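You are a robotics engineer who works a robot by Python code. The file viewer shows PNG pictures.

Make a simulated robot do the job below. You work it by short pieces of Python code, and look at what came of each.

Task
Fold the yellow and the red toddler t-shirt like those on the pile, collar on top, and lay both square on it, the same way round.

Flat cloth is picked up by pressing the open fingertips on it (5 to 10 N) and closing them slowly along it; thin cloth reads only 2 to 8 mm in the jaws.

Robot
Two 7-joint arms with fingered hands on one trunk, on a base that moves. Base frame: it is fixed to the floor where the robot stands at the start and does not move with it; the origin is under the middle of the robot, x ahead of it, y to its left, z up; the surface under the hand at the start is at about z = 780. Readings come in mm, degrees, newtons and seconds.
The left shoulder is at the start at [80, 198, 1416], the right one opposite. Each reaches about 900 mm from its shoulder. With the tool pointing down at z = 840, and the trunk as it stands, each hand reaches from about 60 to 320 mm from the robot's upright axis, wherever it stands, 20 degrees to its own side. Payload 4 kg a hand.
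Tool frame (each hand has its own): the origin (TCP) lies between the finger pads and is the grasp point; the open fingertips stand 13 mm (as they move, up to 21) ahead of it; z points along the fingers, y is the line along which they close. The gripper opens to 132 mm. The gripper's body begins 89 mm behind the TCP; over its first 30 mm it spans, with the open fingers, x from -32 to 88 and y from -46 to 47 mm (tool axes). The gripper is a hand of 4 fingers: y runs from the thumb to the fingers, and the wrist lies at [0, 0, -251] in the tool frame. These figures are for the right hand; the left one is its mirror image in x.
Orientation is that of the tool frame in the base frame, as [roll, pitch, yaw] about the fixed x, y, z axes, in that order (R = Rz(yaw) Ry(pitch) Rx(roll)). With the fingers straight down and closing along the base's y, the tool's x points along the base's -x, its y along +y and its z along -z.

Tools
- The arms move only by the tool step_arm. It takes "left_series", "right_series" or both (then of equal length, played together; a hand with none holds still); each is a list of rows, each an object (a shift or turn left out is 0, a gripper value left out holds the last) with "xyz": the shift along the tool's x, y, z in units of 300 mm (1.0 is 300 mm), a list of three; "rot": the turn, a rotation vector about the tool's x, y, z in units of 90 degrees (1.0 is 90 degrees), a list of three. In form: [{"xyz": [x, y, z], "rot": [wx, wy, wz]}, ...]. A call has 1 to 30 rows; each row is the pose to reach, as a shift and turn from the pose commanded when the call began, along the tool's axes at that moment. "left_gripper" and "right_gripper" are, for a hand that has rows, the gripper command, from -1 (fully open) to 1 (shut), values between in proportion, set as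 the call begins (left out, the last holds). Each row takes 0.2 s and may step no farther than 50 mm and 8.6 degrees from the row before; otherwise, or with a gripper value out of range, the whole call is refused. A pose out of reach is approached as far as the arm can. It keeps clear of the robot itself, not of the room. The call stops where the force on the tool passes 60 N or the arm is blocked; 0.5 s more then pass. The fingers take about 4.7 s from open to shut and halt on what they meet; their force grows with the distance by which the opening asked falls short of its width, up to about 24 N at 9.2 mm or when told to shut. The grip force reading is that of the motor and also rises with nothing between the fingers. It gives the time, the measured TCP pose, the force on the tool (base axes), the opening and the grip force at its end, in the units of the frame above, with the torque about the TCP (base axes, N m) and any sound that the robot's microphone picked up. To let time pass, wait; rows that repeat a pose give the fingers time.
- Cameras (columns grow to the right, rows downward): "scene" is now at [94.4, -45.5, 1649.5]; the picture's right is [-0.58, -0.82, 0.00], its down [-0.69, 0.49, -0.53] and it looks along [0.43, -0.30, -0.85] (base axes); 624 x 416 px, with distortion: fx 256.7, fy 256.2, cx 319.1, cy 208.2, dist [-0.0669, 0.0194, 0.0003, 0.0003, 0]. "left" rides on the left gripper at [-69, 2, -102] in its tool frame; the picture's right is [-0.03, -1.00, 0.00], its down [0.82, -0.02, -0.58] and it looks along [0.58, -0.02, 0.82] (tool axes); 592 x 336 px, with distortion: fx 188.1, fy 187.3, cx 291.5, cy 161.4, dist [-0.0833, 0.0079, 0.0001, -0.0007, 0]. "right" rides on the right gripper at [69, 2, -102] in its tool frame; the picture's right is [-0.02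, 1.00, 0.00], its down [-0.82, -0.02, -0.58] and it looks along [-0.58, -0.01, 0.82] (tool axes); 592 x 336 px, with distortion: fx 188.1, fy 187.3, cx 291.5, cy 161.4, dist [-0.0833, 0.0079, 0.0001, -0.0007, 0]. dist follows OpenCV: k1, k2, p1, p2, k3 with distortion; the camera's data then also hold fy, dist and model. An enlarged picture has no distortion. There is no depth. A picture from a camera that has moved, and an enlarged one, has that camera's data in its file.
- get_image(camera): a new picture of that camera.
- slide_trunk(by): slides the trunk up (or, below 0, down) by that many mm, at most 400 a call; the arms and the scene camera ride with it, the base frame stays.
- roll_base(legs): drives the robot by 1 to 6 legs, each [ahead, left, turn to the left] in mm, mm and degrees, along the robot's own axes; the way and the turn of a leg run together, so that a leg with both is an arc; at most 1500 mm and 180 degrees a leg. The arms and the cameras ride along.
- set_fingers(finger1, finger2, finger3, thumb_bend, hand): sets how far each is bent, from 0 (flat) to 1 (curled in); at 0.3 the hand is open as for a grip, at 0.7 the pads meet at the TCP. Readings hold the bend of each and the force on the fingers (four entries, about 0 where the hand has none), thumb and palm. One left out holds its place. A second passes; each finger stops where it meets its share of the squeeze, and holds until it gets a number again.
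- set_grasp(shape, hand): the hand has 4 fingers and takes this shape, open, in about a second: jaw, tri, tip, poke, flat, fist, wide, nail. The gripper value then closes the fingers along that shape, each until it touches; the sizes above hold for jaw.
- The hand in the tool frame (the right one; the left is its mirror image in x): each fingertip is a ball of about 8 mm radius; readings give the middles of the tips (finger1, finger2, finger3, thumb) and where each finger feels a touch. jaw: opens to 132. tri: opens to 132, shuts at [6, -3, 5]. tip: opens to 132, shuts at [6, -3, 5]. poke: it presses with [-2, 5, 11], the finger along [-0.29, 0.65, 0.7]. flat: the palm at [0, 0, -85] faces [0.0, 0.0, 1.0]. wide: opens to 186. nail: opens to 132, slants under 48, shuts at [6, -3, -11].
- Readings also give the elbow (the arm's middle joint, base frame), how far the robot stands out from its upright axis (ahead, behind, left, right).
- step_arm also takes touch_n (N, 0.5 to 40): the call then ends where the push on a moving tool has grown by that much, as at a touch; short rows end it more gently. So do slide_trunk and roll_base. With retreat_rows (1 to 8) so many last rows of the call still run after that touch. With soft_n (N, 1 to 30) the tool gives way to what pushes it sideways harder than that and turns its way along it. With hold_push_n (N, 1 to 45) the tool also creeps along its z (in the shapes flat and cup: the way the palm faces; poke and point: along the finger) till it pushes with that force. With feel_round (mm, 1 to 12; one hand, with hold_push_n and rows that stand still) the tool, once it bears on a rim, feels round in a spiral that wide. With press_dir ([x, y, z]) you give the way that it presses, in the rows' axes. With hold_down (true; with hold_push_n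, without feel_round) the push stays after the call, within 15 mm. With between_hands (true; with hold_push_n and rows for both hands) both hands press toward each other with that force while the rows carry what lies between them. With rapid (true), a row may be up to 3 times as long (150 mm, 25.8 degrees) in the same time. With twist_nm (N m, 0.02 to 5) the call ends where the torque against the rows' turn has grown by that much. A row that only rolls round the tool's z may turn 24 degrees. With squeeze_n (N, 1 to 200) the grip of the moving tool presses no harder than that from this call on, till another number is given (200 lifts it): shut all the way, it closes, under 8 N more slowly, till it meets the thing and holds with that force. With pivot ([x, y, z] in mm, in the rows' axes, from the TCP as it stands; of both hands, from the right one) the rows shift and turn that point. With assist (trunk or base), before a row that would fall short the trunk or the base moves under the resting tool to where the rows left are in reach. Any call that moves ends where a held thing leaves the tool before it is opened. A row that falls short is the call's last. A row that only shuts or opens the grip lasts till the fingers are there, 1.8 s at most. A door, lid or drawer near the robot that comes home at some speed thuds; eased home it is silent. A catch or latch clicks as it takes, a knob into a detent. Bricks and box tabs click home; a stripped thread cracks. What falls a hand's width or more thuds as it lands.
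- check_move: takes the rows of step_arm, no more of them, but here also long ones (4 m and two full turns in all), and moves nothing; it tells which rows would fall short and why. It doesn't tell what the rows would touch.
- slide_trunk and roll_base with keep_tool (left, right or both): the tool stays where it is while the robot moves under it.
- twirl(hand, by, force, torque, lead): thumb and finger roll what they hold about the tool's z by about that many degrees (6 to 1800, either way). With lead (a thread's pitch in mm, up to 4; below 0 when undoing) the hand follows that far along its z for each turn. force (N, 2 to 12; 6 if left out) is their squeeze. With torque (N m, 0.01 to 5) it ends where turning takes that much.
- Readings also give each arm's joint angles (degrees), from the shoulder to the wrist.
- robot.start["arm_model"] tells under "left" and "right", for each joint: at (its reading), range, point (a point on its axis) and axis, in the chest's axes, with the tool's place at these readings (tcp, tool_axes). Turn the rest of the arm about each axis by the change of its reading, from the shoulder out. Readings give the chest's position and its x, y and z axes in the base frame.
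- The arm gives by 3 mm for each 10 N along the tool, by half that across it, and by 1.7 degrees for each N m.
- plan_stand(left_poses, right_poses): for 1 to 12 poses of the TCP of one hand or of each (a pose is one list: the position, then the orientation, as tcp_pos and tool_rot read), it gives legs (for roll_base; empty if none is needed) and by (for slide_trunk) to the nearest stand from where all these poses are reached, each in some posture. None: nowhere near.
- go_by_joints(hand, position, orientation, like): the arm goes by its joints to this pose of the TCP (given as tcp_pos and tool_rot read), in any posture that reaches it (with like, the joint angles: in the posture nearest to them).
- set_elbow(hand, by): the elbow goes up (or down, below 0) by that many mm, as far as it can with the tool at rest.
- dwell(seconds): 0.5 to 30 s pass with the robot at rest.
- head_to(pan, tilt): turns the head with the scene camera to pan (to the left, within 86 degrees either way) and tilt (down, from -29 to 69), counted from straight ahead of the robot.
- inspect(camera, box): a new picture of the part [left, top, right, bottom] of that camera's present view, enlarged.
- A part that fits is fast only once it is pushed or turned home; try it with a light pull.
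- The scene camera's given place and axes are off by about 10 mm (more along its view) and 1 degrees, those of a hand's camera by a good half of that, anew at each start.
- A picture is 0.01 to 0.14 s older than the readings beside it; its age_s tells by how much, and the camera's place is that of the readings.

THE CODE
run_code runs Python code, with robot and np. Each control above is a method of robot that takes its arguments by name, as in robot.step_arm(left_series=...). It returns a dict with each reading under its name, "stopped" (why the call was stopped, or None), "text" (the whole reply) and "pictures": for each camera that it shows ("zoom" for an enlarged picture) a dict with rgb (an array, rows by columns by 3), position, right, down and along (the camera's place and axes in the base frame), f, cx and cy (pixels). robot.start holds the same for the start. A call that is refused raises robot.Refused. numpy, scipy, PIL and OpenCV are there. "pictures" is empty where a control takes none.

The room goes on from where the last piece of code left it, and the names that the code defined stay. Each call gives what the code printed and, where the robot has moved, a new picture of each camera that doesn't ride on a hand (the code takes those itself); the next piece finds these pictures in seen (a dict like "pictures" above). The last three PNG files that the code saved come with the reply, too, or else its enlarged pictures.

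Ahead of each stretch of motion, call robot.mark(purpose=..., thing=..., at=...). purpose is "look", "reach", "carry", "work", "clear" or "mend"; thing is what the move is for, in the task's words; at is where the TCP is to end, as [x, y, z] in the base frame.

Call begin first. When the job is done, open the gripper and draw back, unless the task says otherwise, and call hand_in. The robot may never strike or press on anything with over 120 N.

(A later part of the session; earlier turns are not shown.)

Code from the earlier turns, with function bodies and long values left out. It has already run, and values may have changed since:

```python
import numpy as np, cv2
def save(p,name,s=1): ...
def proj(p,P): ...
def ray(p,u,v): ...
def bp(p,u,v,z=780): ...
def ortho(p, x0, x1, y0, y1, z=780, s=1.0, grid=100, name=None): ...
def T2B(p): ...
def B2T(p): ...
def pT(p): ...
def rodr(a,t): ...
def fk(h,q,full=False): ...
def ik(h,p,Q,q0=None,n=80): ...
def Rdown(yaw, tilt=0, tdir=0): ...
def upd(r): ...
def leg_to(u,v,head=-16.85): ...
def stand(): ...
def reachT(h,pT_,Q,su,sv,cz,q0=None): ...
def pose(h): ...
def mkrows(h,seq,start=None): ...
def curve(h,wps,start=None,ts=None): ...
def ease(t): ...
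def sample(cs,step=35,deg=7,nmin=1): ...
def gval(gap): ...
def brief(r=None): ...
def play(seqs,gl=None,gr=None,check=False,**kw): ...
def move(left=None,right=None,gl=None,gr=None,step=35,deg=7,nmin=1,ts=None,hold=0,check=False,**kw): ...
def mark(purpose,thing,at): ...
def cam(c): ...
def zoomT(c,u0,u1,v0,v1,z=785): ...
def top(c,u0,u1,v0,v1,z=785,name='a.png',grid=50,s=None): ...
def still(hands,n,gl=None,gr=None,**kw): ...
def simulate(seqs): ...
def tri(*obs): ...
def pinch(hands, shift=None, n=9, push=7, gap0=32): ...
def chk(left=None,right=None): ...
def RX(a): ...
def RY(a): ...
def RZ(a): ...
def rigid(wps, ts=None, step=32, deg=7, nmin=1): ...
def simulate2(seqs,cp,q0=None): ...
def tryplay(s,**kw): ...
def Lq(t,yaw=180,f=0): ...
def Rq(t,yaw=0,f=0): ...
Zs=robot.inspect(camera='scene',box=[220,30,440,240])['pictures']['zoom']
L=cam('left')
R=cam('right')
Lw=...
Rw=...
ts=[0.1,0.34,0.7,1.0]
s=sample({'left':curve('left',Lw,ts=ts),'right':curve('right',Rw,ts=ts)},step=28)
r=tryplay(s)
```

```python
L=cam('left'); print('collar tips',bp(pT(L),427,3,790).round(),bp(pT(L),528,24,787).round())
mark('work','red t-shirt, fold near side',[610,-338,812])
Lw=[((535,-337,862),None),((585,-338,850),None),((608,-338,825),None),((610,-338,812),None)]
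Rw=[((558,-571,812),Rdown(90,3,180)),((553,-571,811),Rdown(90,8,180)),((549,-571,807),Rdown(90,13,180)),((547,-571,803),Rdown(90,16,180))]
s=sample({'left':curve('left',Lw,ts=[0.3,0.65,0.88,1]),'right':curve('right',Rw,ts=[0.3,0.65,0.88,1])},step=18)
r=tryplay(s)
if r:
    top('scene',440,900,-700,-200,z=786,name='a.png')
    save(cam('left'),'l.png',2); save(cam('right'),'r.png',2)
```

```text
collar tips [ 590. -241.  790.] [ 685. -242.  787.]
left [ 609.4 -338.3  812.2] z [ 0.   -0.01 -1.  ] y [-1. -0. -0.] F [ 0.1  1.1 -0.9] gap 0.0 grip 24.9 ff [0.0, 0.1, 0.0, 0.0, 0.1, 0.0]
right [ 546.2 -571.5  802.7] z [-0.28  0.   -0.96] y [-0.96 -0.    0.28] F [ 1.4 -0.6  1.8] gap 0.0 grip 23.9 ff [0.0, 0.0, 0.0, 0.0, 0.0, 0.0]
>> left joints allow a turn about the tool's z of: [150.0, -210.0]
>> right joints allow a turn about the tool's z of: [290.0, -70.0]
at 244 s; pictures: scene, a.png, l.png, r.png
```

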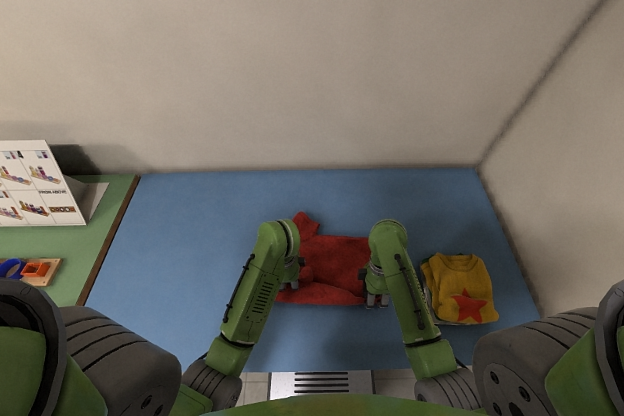

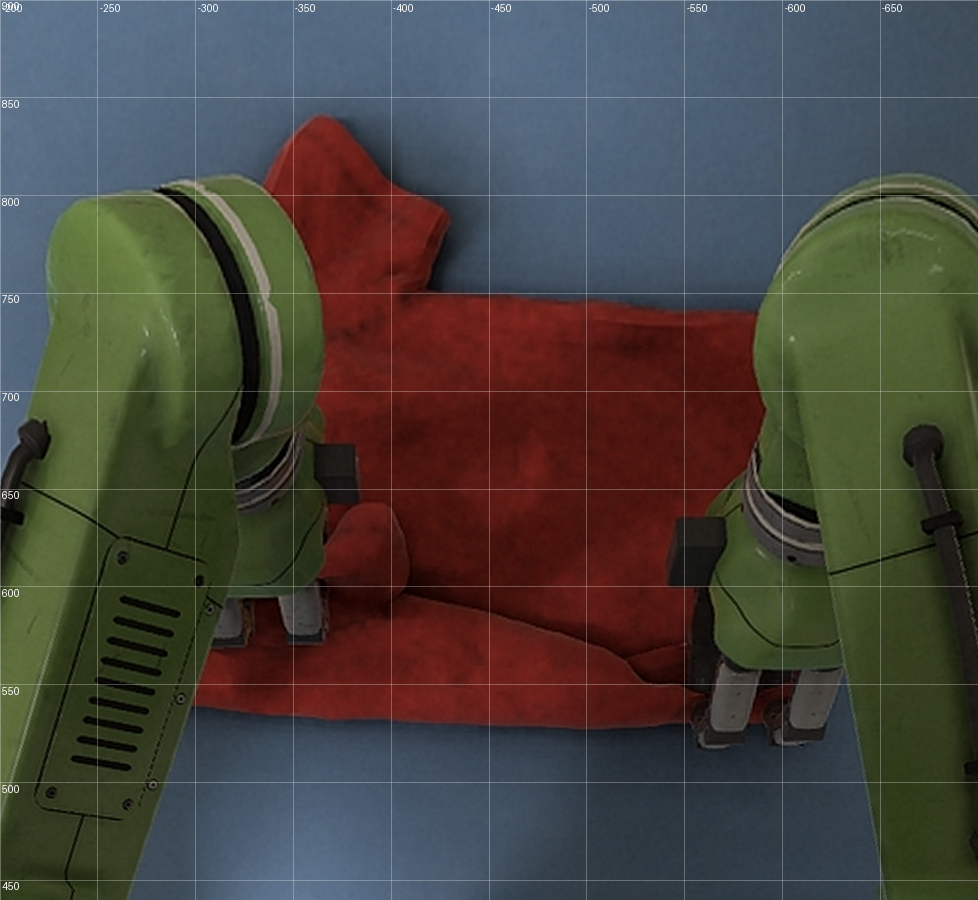

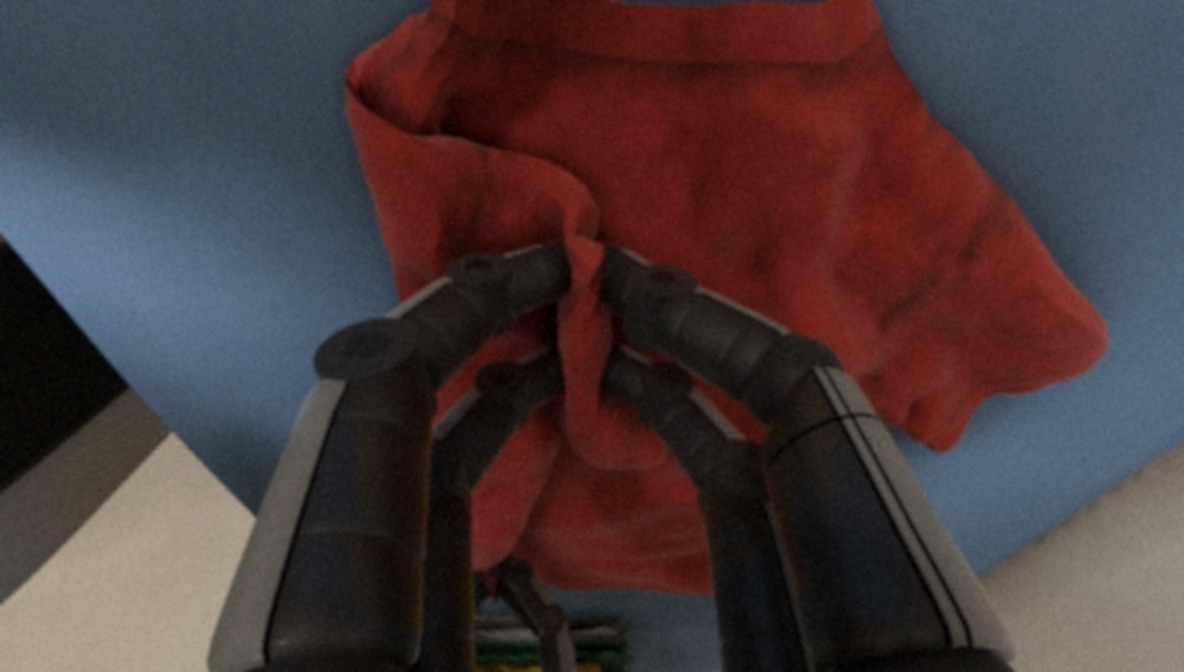

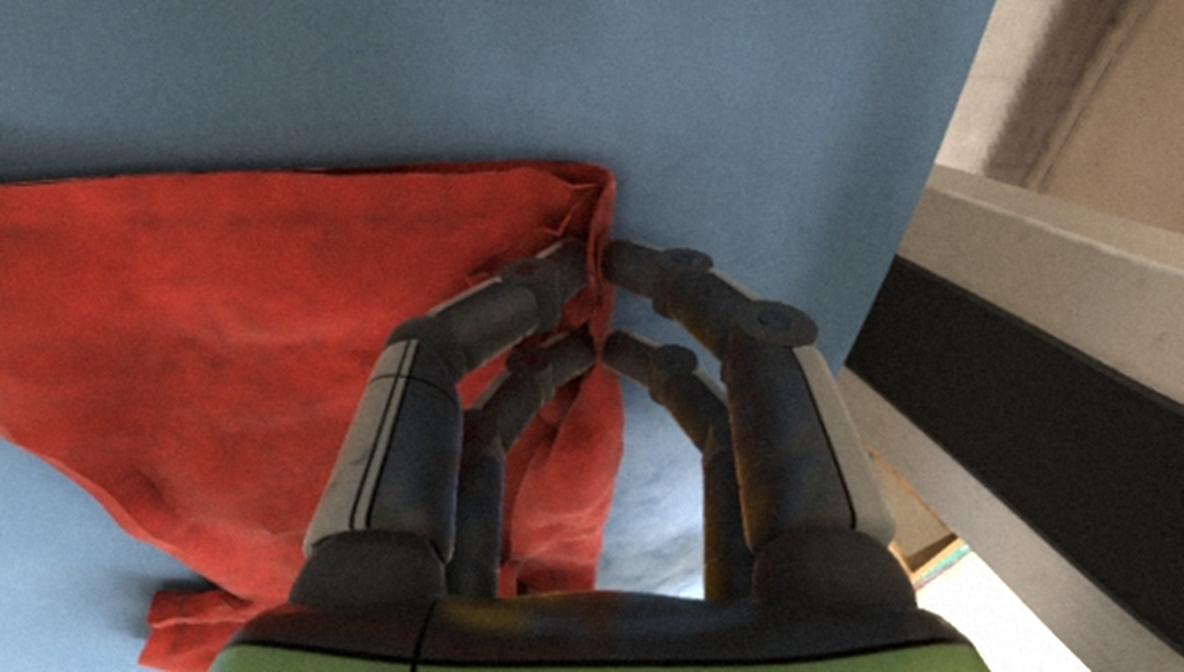

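```python
mark('clear','red t-shirt, near flap',[622,-338,816])
r=move(left=[((622,-338,816),None)],right=[((553,-571,810),None)],gl=32,gr=28,nmin=6)
mark('reach','red t-shirt, far sleeve and hem corner',[805,-370,850])
Lw=[((636,-339,856),Rdown(87)),((800,-368,856),Rdown(62))]
Rw=[((566,-572,852),Rdown(90,10,180)),((727,-596,850),Rdown(88))]
s=sample({'left':curve('left',Lw,ts=[0.24,1]),'right':curve('right',Rw,ts=[0.24,1])},step=32)
r=tryplay(s,gl=32,gr=32)
top('scene',440,900,-700,-200,z=786,name='a.png')
top('left',660,900,-480,-260,z=787,name='l.png',grid=20); top('right',490,820,-680,-440,name='r.png',grid=20);
```

```text
left [ 621.8 -337.1  815.7] z [ 0.   -0.01 -1.  ] y [-1. -0.  0.] F [-1.1 -1.1 -2.4] gap 32.2 grip 0.0 ff [0.0, 0.0, 0.1, 0.0, 0.0, 0.0]
right [ 552.6 -571.   809.5] z [-0.28  0.   -0.96] y [-0.96 -0.    0.28] F [-1.4  1.8 -0.2] gap 23.5 grip 2.0 ff [0.1, 0.0, 0.0, 0.0, 0.0, 0.0]
>> left joints allow a turn about the tool's z of: [150.0, -210.0]
>> right joints allow a turn about the tool's z of: [290.0, -70.0]
left [ 799.8 -368.9  856.6] z [ 0.01  0.01 -1.  ] y [-0.88  0.47 -0.  ] F [-0.1 -1.1 -2.7] gap 32.2 grip 0.0 ff [0.0, 0.0, 0.1, 0.1, 0.0, 0.0]
right [ 727.3 -596.   850.4] z [ 0.  0. -1.] y [-1.    0.03 -0.  ] F [ 0.1  1.3 -0.4] gap 32.2 grip 0.0 ff [0.0, 0.0, 0.0, 0.1, 0.1, 0.1]
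>> left joints allow a turn about the tool's z of: [120.0, -240.0]
>> right joints allow a turn about the tool's z of: [300.0, -70.0]
at 248 s; pictures: scene, a.png, l.png, r.png
```

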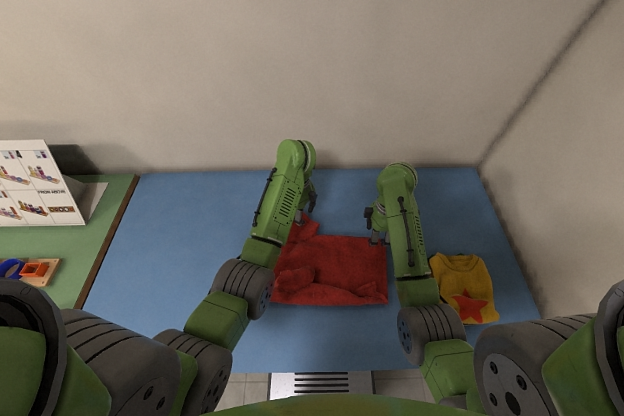

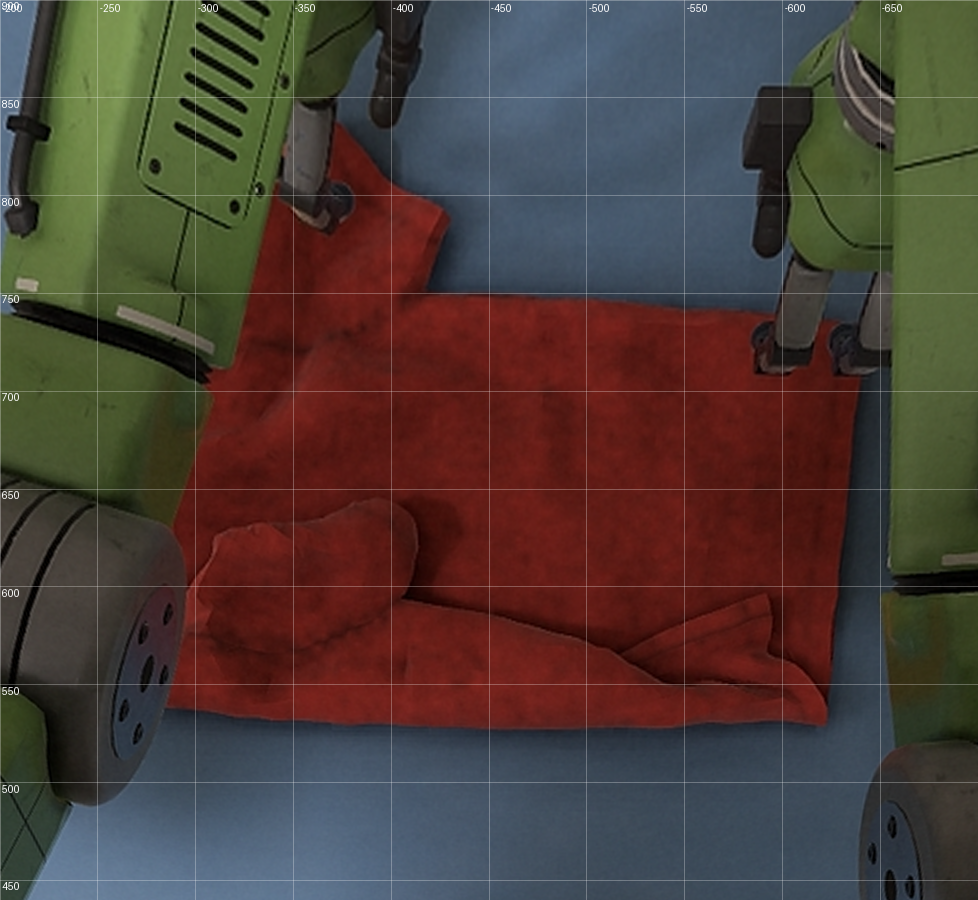

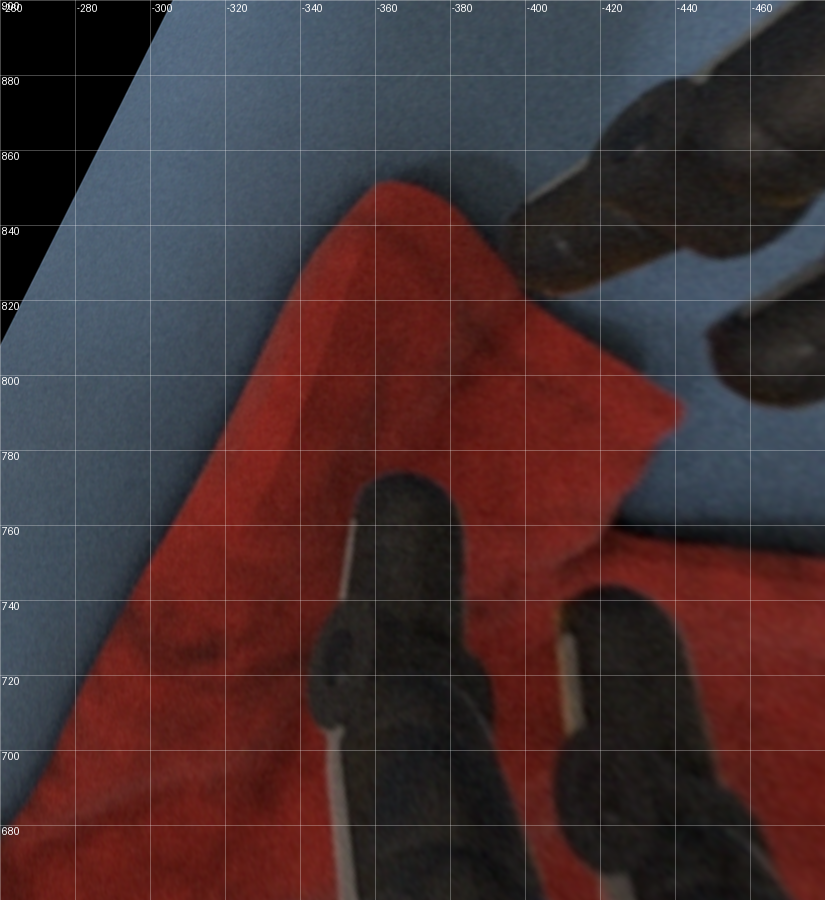

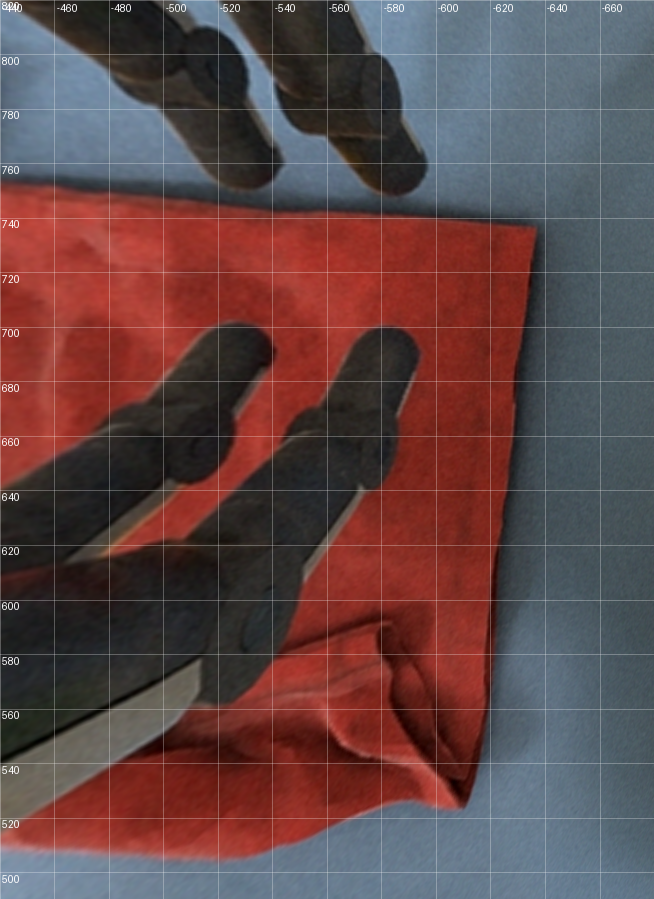

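```python
r=move(left=[((804,-376,799),Rdown(53))],right=[((724,-598,799),Rdown(86))],step=20)
save(cam('left'),'l0.png',2); save(cam('right'),'r0.png',2)
r=pinch(['left','right'],{'left':[-10,7.5,0],'right':[-11,1,0]})
save(cam('left'),'l.png',2); save(cam('right'),'r.png',2)
top('scene',440,900,-700,-200,z=786,name='a.png');
```

```text
left [ 804.1 -376.3  797.9] z [-0.01 -0.   -1.  ] y [-0.8  0.6  0. ] F [-0.7 -1.2 -2. ] gap 32.2 grip 0.0 ff [0.0, 0.1, 0.0, 0.0, 0.0, 0.1]
right [ 724.  -597.8  798.8] z [ 0.   -0.01 -1.  ] y [-1.    0.07 -0.  ] F [-0.1  1.3  0.2] gap 32.2 grip 0.1 ff [0.1, 0.1, 0.0, 0.0, 0.0, 0.0]
>> left joints allow a turn about the tool's z of: [120.0, -230.0]
>> right joints allow a turn about the tool's z of: [310.0, -50.0]
left [ 804.9 -376.8  795.2] z [-0. -0. -1.] y [-0.8  0.6  0. ] F [-3.9 -0.7  9.9] gap 33.1 grip 0.0 ff [0.0, 0.0, 0.1, 0.1, 0.0, 0.1]
right [ 724.2 -598.   795.4] z [ 0.   -0.01 -1.  ] y [-1.    0.07 -0.  ] F [-1.6  1.2  7.2] gap 32.5 grip 0.0 ff [0.0, 0.1, 0.1, 0.0, 0.0, 0.1]
>> left joints allow a turn about the tool's z of: [120.0, -230.0]
>> right joints allow a turn about the tool's z of: [310.0, -50.0]
left [ 794.9 -369.3  795.8] z [-0. -0. -1.] y [-0.8  0.6  0. ] F [-1.4  0.   6.7] gap 0.0 grip 24.4 ff [0.1, 0.0, 0.0, 0.0, 0.1, 0.0]
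right [ 714.1 -596.9  795.9] z [ 0.01 -0.   -1.  ] y [-1.    0.07 -0.01] F [0.8 1.  6.4] gap 0.0 grip 24.3 ff [0.0, 0.1, 0.1, 0.0, 0.0, 0.0]
>> left joints allow a turn about the tool's z of: [120.0, -230.0]
>> right joints allow a turn about the tool's z of: [310.0, -50.0]
at 255 s; pictures: scene, l.png, r.png, a.png
```

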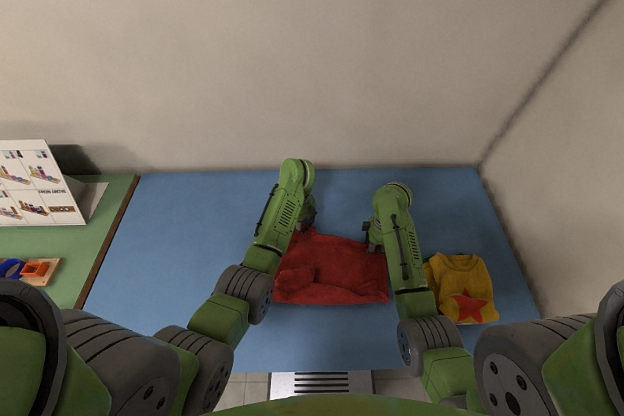

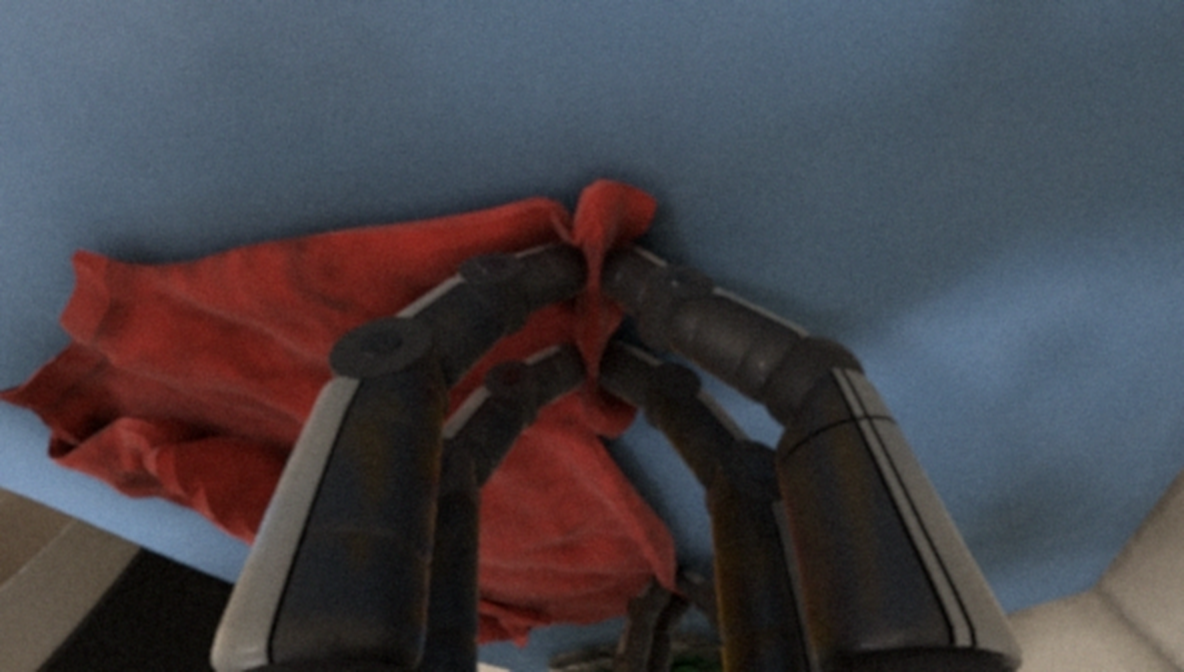

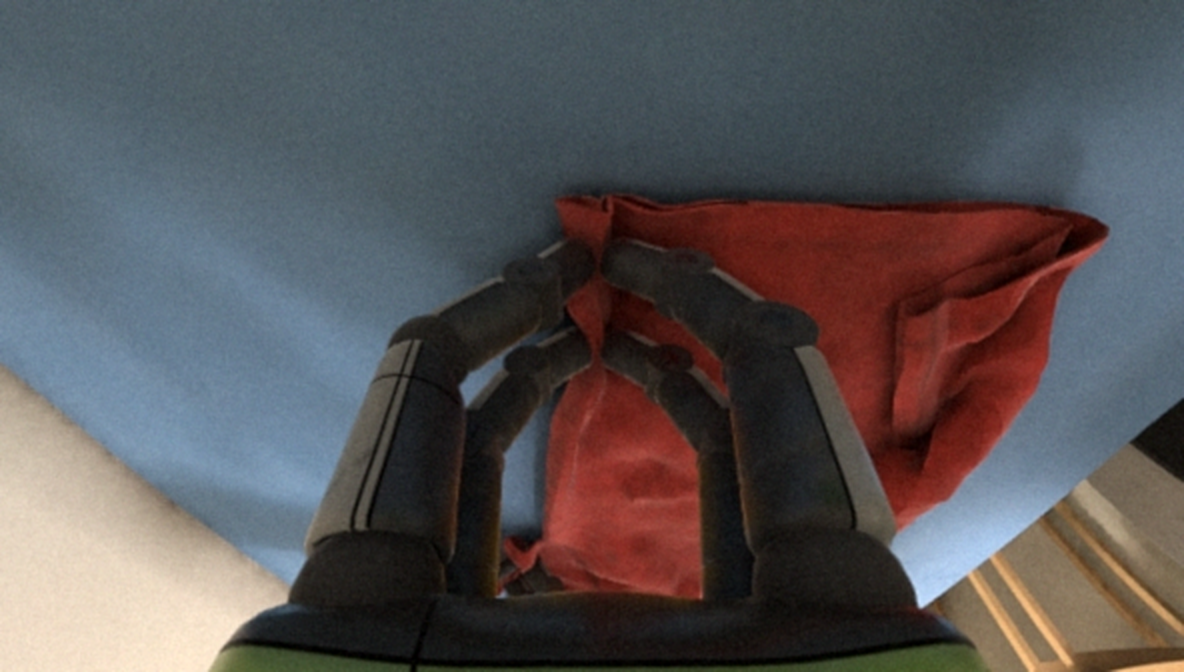

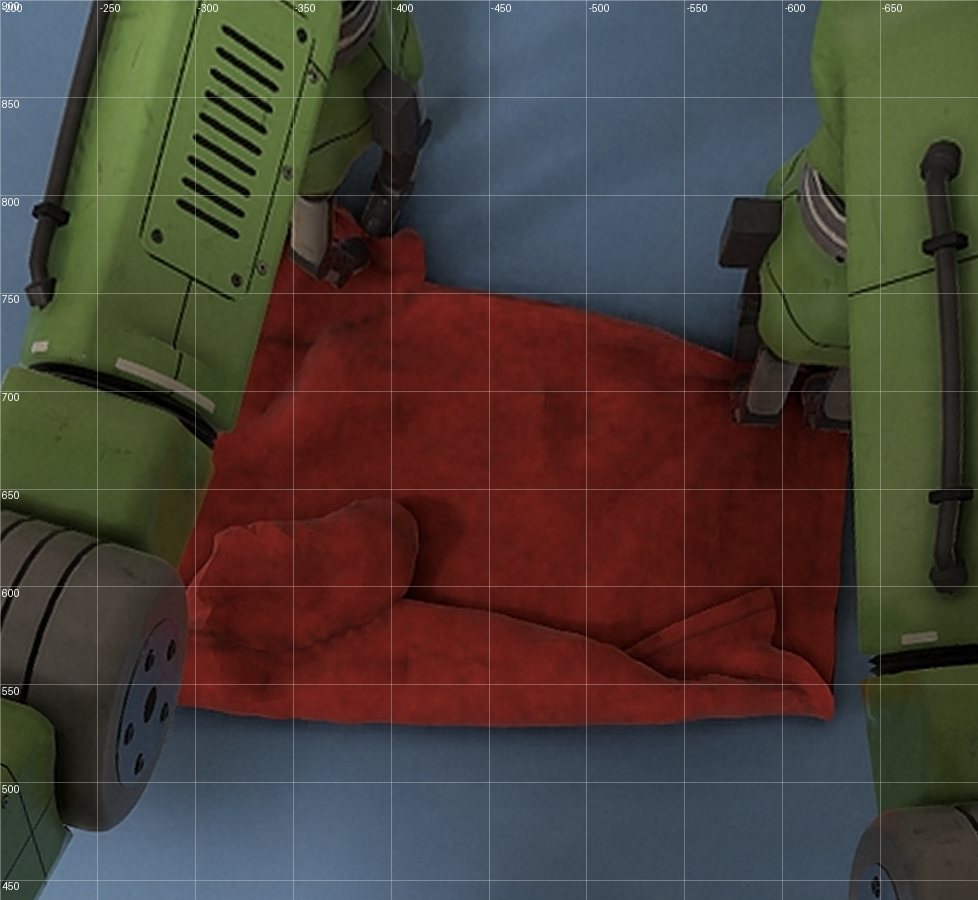

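```python
mark('work','red t-shirt, fold far side',[608,-357,816])
Lw=[((767,-367,850),Rdown(66,4)),((701,-363,874),Rdown(88,12)),((635,-359,853),Rdown(110,20)),((609,-357,818),Rdown(120,24))]
Rw=[((710,-597,817),Rdown(86,5)),((692,-596,826),Rdown(86,15)),((671,-594,818),Rdown(86,27)),((659,-593,805),Rdown(86,33))]
ts=[0.25,0.52,0.8,1.0]
s=sample({'left':curve('left',Lw,ts=ts),'right':curve('right',Rw,ts=ts)},step=22); print(len(s['left'])); simulate(s)
r=tryplay(s)
if r:
    top('scene',440,900,-700,-200,z=786,name='a.png')
    save(cam('left'),'l.png',2); save(cam('right'),'r.png',2)
```

```text
16
left worst 0.5 min [-40. -38.  26.  57. 126. 105. -60.] max [-18.   5.  49. 117. 137. 134.  35.]
right worst 0.4 min [ -10.  -49.   35.   72.   15. -126. -145.] max [  -4.  -21.   53.  109.   44.  -74. -128.]
left [ 607.7 -357.1  814.8] z [ 0.41 -0.   -0.91] y [-0.79 -0.5  -0.35] F [ 0.1 -1.2 -1.7] gap 0.0 grip 23.8 ff [0.0, 0.0, 0.0, 0.1, 0.0, 0.0]
right [ 658.5 -593.1  802.1] z [ 0.54 -0.   -0.84] y [-0.84  0.07 -0.54] F [-0.1  3.7  2.2] gap 0.0 grip 23.8 ff [0.1, 0.0, 0.0, 0.0, 0.0, 0.1]
>> left joints allow a turn about the tool's z of: [220.0, -130.0]
>> right joints allow a turn about the tool's z of: [310.0, -20.0]
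at 262 s; pictures: scene, a.png, l.png, r.png
```

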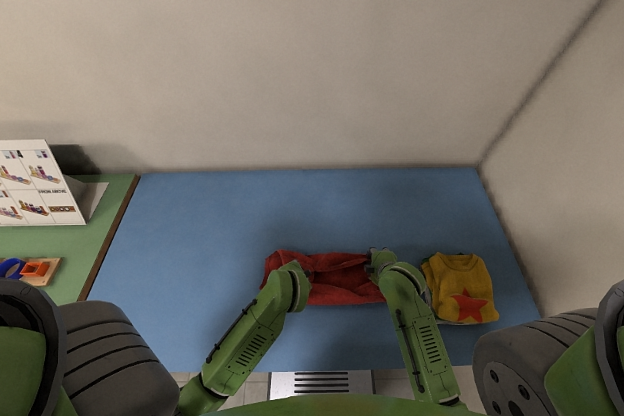

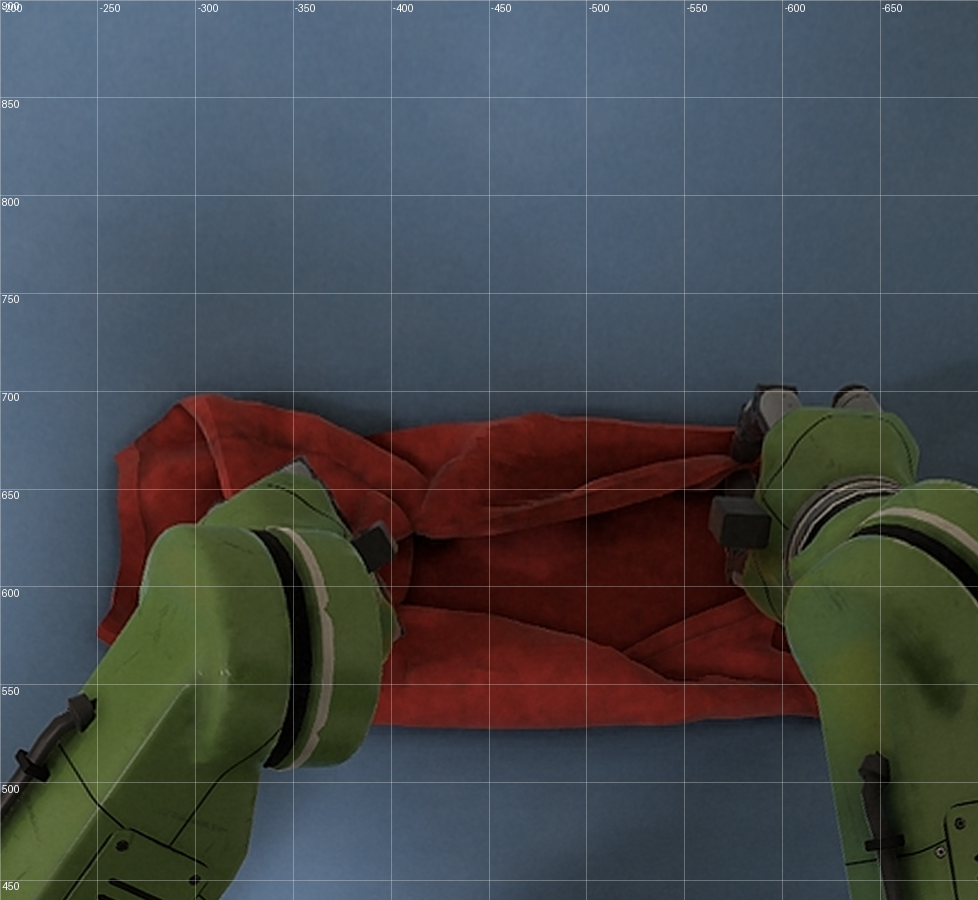

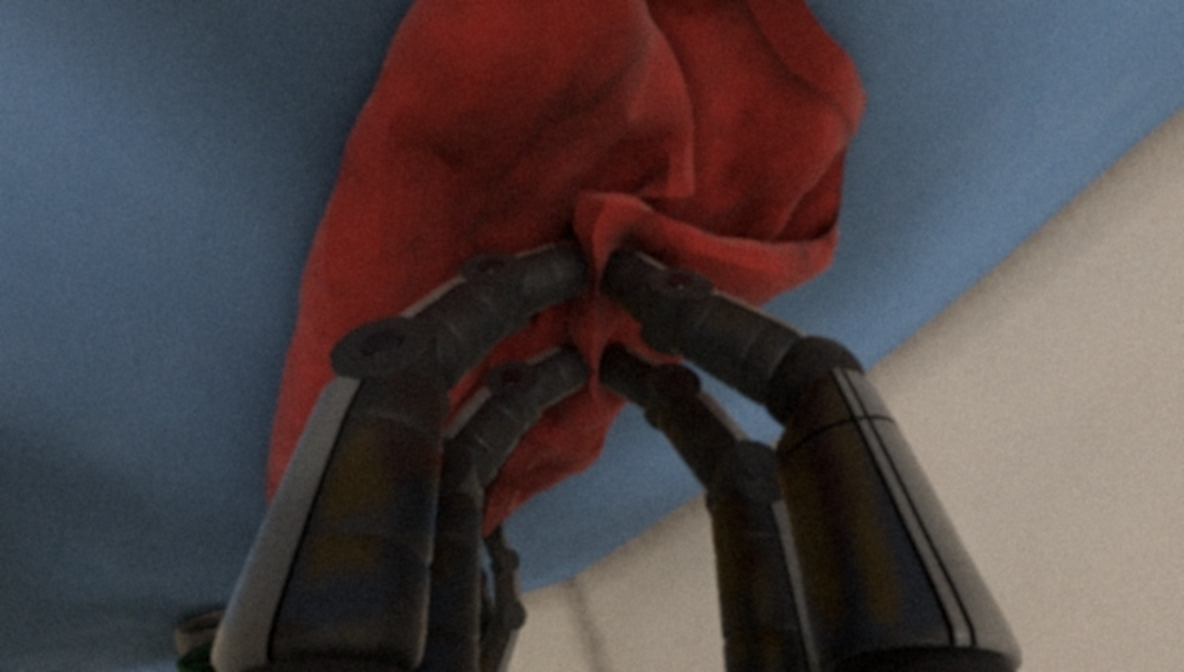

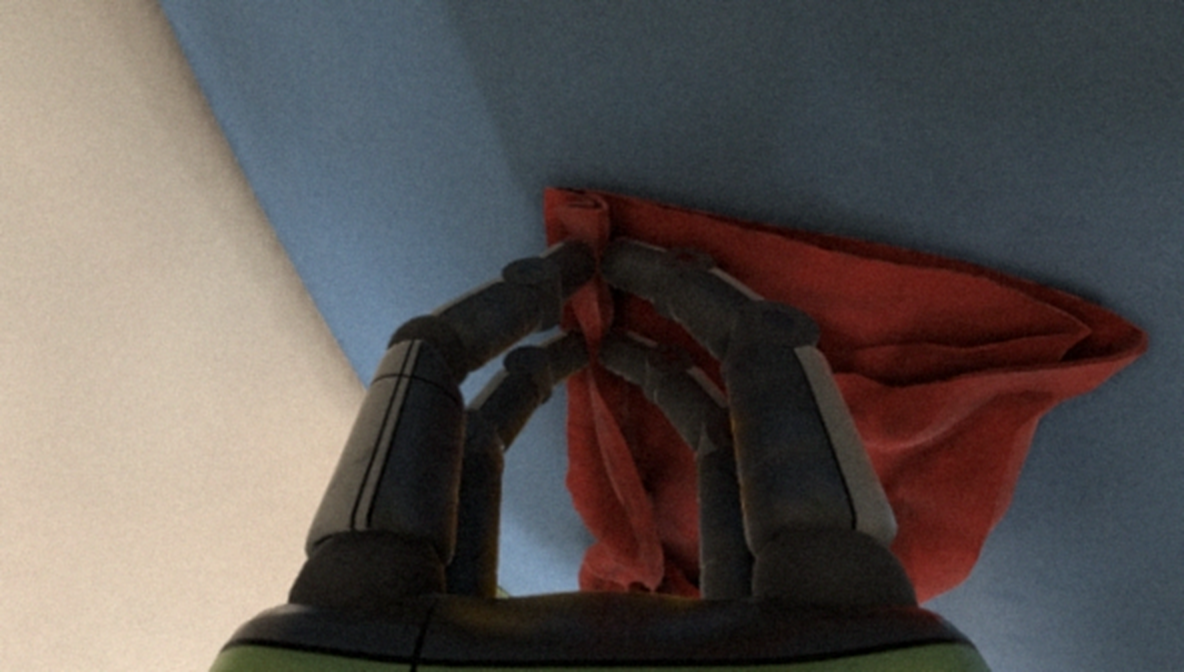

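```python
import inspect as _i
print(pose('left'),pose('right'),stand())
```

```text
(array([ 607.6958614, -357.079487 ,  814.8      ]), array([[ 0.45426222, -0.79295532,  0.40603903],
       [-0.8670797 , -0.49816156, -0.00280345],
       [ 0.20449605, -0.3507947 , -0.91385143]])) (array([ 658.48796229, -593.08915309,  802.1       ]), array([[-0.06013706, -0.8378487 ,  0.54258002],
       [-0.9975173 ,  0.0703974 , -0.00185298],
       [-0.03664371, -0.5413444 , -0.84000207]])) (array([ 274.3, -425.6]), -17.0)
at 262 s; pictures: none, as the robot has not moved
```

```python
p=cam('scene'); save(p,'a.png',2)
Z=top('scene',400,850,-950,-150,z=790,name='b.png')
```

```text
at 266 s; pictures: a.png, b.png
```

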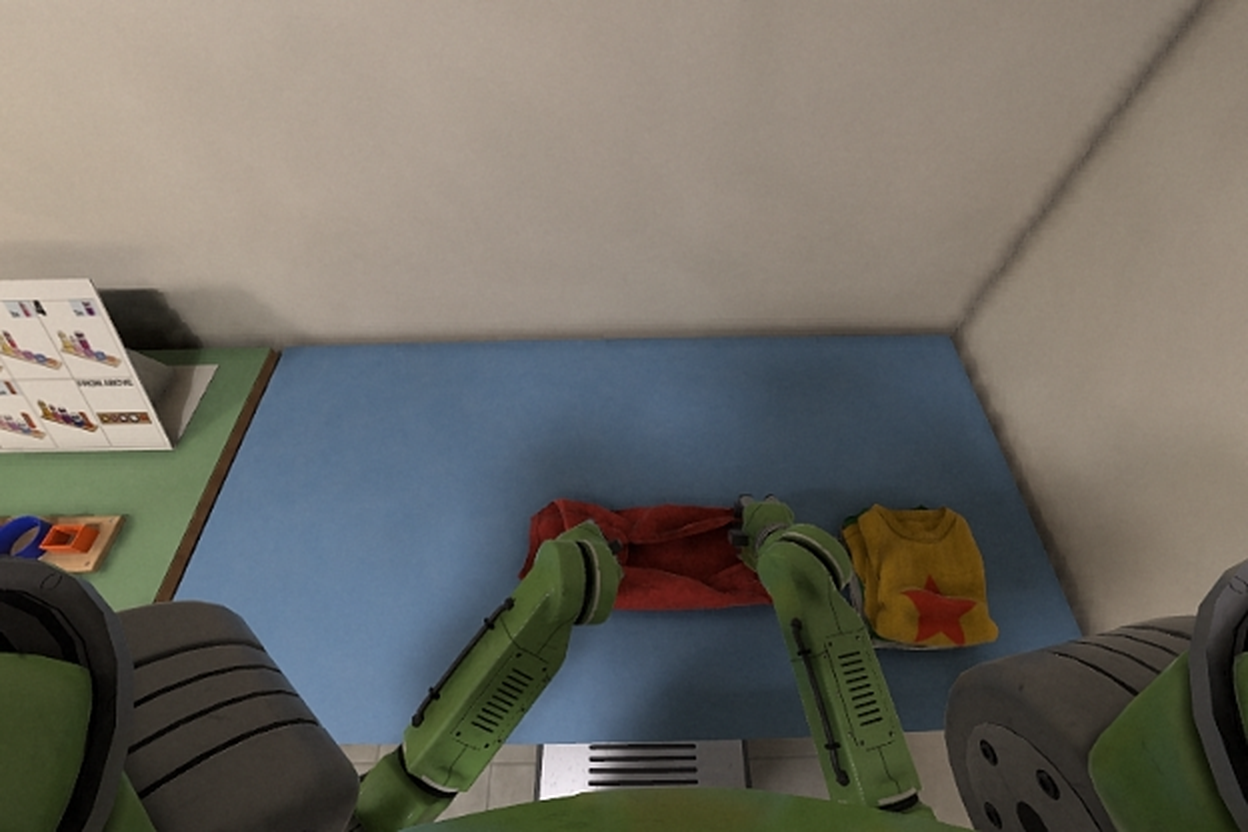

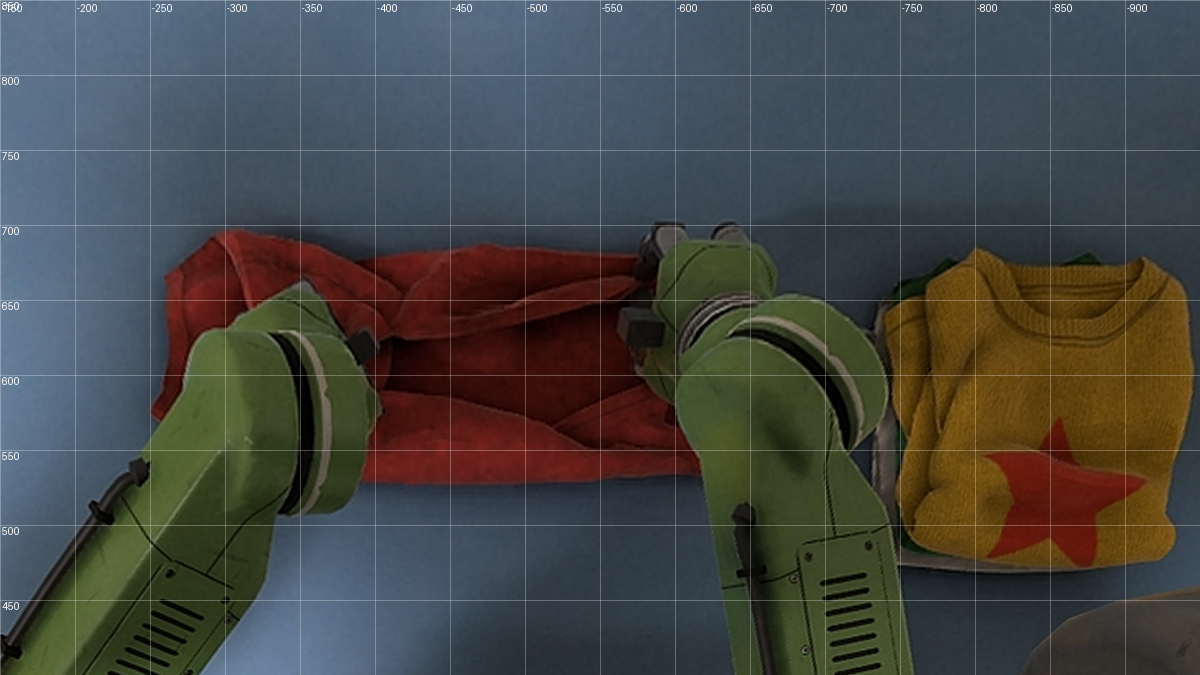

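```python
save(cam('right'),'a.png',2); save(cam('left'),'b.png',2); brief()
```

```text
left [ 607.7 -357.1  814.8] z [ 0.41 -0.   -0.91] y [-0.79 -0.5  -0.35] F [ 0.1 -1.2 -1.7] gap 0.0 grip 23.8 ff [0.0, 0.0, 0.0, 0.1, 0.0, 0.0]
right [ 658.5 -593.1  802.1] z [ 0.54 -0.   -0.84] y [-0.84  0.07 -0.54] F [-0.1  3.7  2.2] gap 0.0 grip 23.8 ff [0.1, 0.0, 0.0, 0.0, 0.0, 0.1]
at 269 s; pictures: a.png, b.png
```

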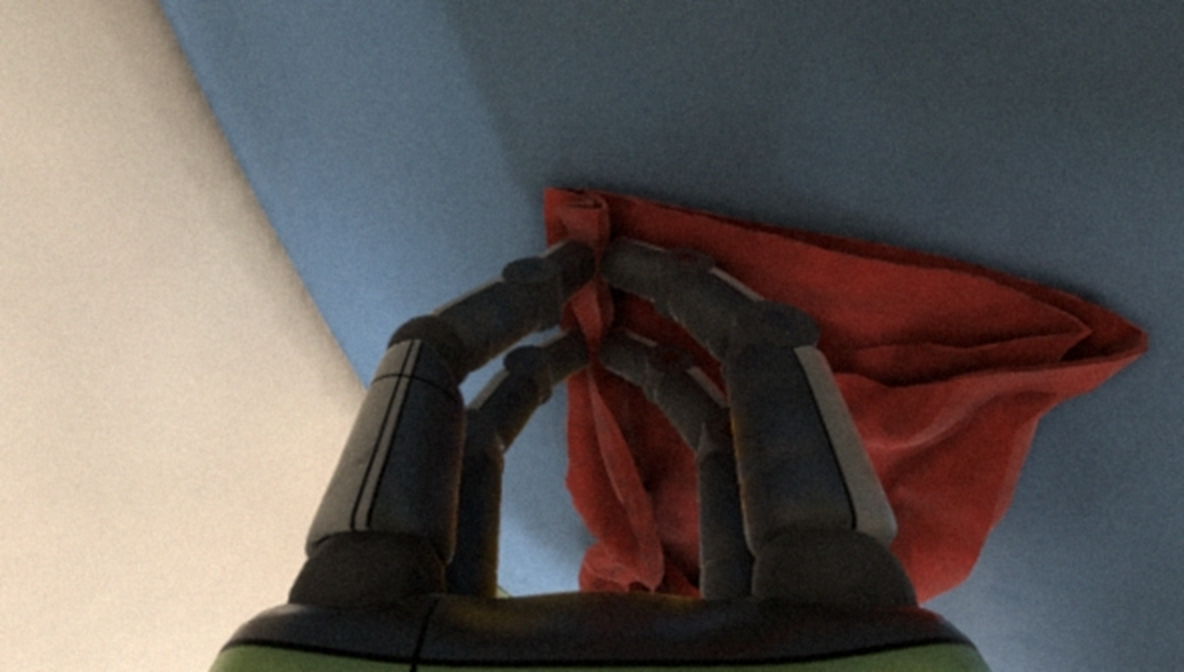

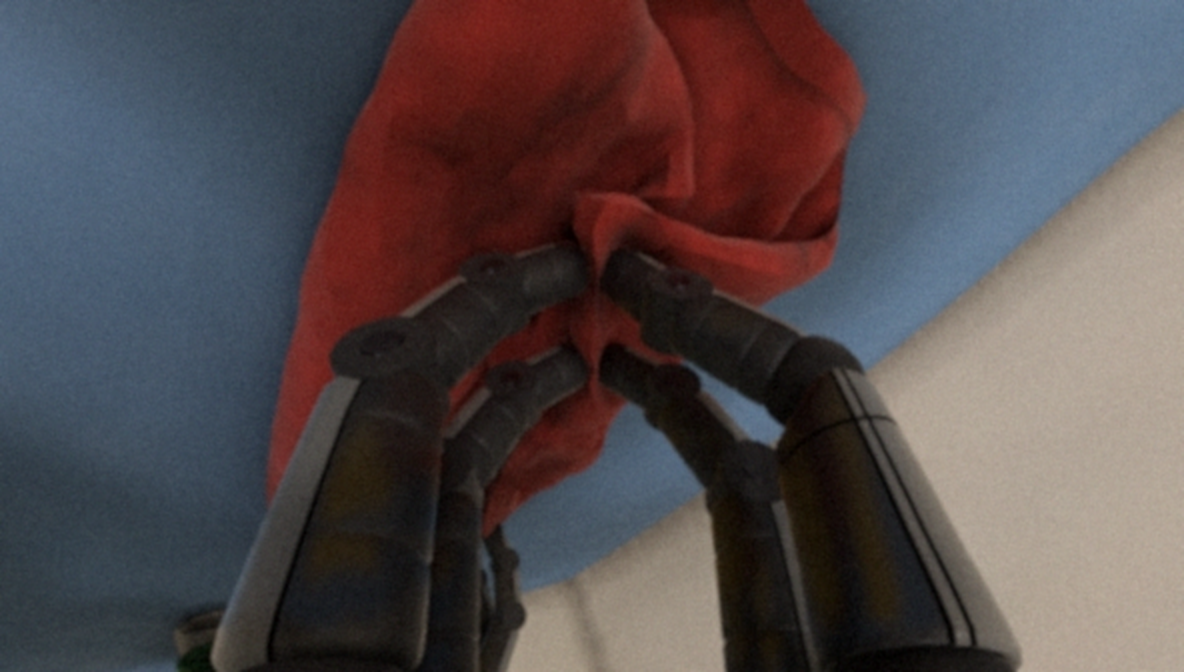

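```python
pl,Ql=pose('left'); pr,Qr=pose('right')
mark('clear','red t-shirt',pl+[-9,-4,50])
r=move(left=[(pl+[-9,-4,9],None)],right=[(pr+[-8,0,9],None)],gl=30,gr=30,nmin=6)
QL=Rdown(-4,4,180); QR=Rdown(-4,4,0)
cs={'left':curve('left',[(pl+[-14,-8,55],Ql),((650,-470,885),Rdown(50,8,0)),((668,-600,870),QL)]),
    'right':curve('right',[(pr+[-16,0,50],Qr),((570,-595,880),Rdown(35,12,0)),((548,-592,870),QR)])}
s=sample(cs,35,7)
print(len(s['left']))
for a,b in zip(s['left'],s['right']): print(a[0].round(),b[0].round(), np.linalg.norm(a[0]-b[0]).round())
chk(left=s['left'][:30],right=s['right'][:30])
save(cam('right'),'a.png',2); save(cam('left'),'b.png',2)
```

```text
left [ 599.4 -360.5  823. ] z [ 0.41 -0.   -0.91] y [-0.79 -0.5  -0.35] F [ 0.8 -0.3 -3.6] gap 29.9 grip 0.0 ff [0.0, 0.0, 0.0, 0.0, 0.1, 0.0]
right [ 650.8 -592.8  811.7] z [ 0.54 -0.   -0.84] y [-0.84  0.07 -0.54] F [ 1.3  2.7 -1. ] gap 30.2 grip 0.2 ff [0.0, 0.0, 0.1, 0.1, 0.0, 0.0]
>> left joints allow a turn about the tool's z of: [220.0, -130.0]
>> right joints allow a turn about the tool's z of: [310.0, -30.0]
25
[ 597. -362.  843.] [ 648. -593.  827.] 237.0
[ 594. -364.  865.] [ 645. -593.  844.] 236.0
[ 594. -367.  871.] [ 642. -593.  853.] 232.0
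[ 595. -371.  873.] [ 637. -593.  857.] 227.0
[ 597. -376.  875.] [ 632. -593.  861.] 221.0
[ 601. -382.  877.] [ 626. -594.  864.] 214.0
[ 605. -389.  879.] [ 620. -594.  868.] 205.0
[ 611. -398.  881.] [ 613. -594.  871.] 197.0
[ 618. -407.  882.] [ 606. -594.  873.] 187.0
[ 625. -418.  883.] [ 598. -594.  876.] 179.0
[ 632. -429.  884.] [ 591. -595.  877.] 170.0
[ 639. -441.  885.] [ 584. -595.  879.] 163.0
[ 644. -453.  885.] [ 578. -595.  879.] 156.0
[ 649. -466.  885.] [ 573. -595.  880.] 150.0
[ 652. -478.  885.] [ 569. -595.  880.] 143.0
[ 655. -491.  884.] [ 565. -595.  880.] 137.0
[ 657. -505.  883.] [ 562. -595.  879.] 131.0
[ 660. -519.  882.] [ 559. -594.  879.] 126.0
[ 662. -532.  880.] [ 556. -594.  878.] 122.0
[ 664. -546.  879.] [ 554. -594.  877.] 120.0
[ 665. -559.  877.] [ 552. -593.  875.] 118.0
[ 666. -571.  875.] [ 551. -593.  874.] 118.0
[ 667. -582.  873.] [ 549. -593.  873.] 118.0
[ 668. -592.  871.] [ 549. -592.  871.] 119.0
[ 668. -600.  870.] [ 548. -592.  870.] 120.0
every row is in reach
at 271 s; pictures: scene, a.png, b.png
```

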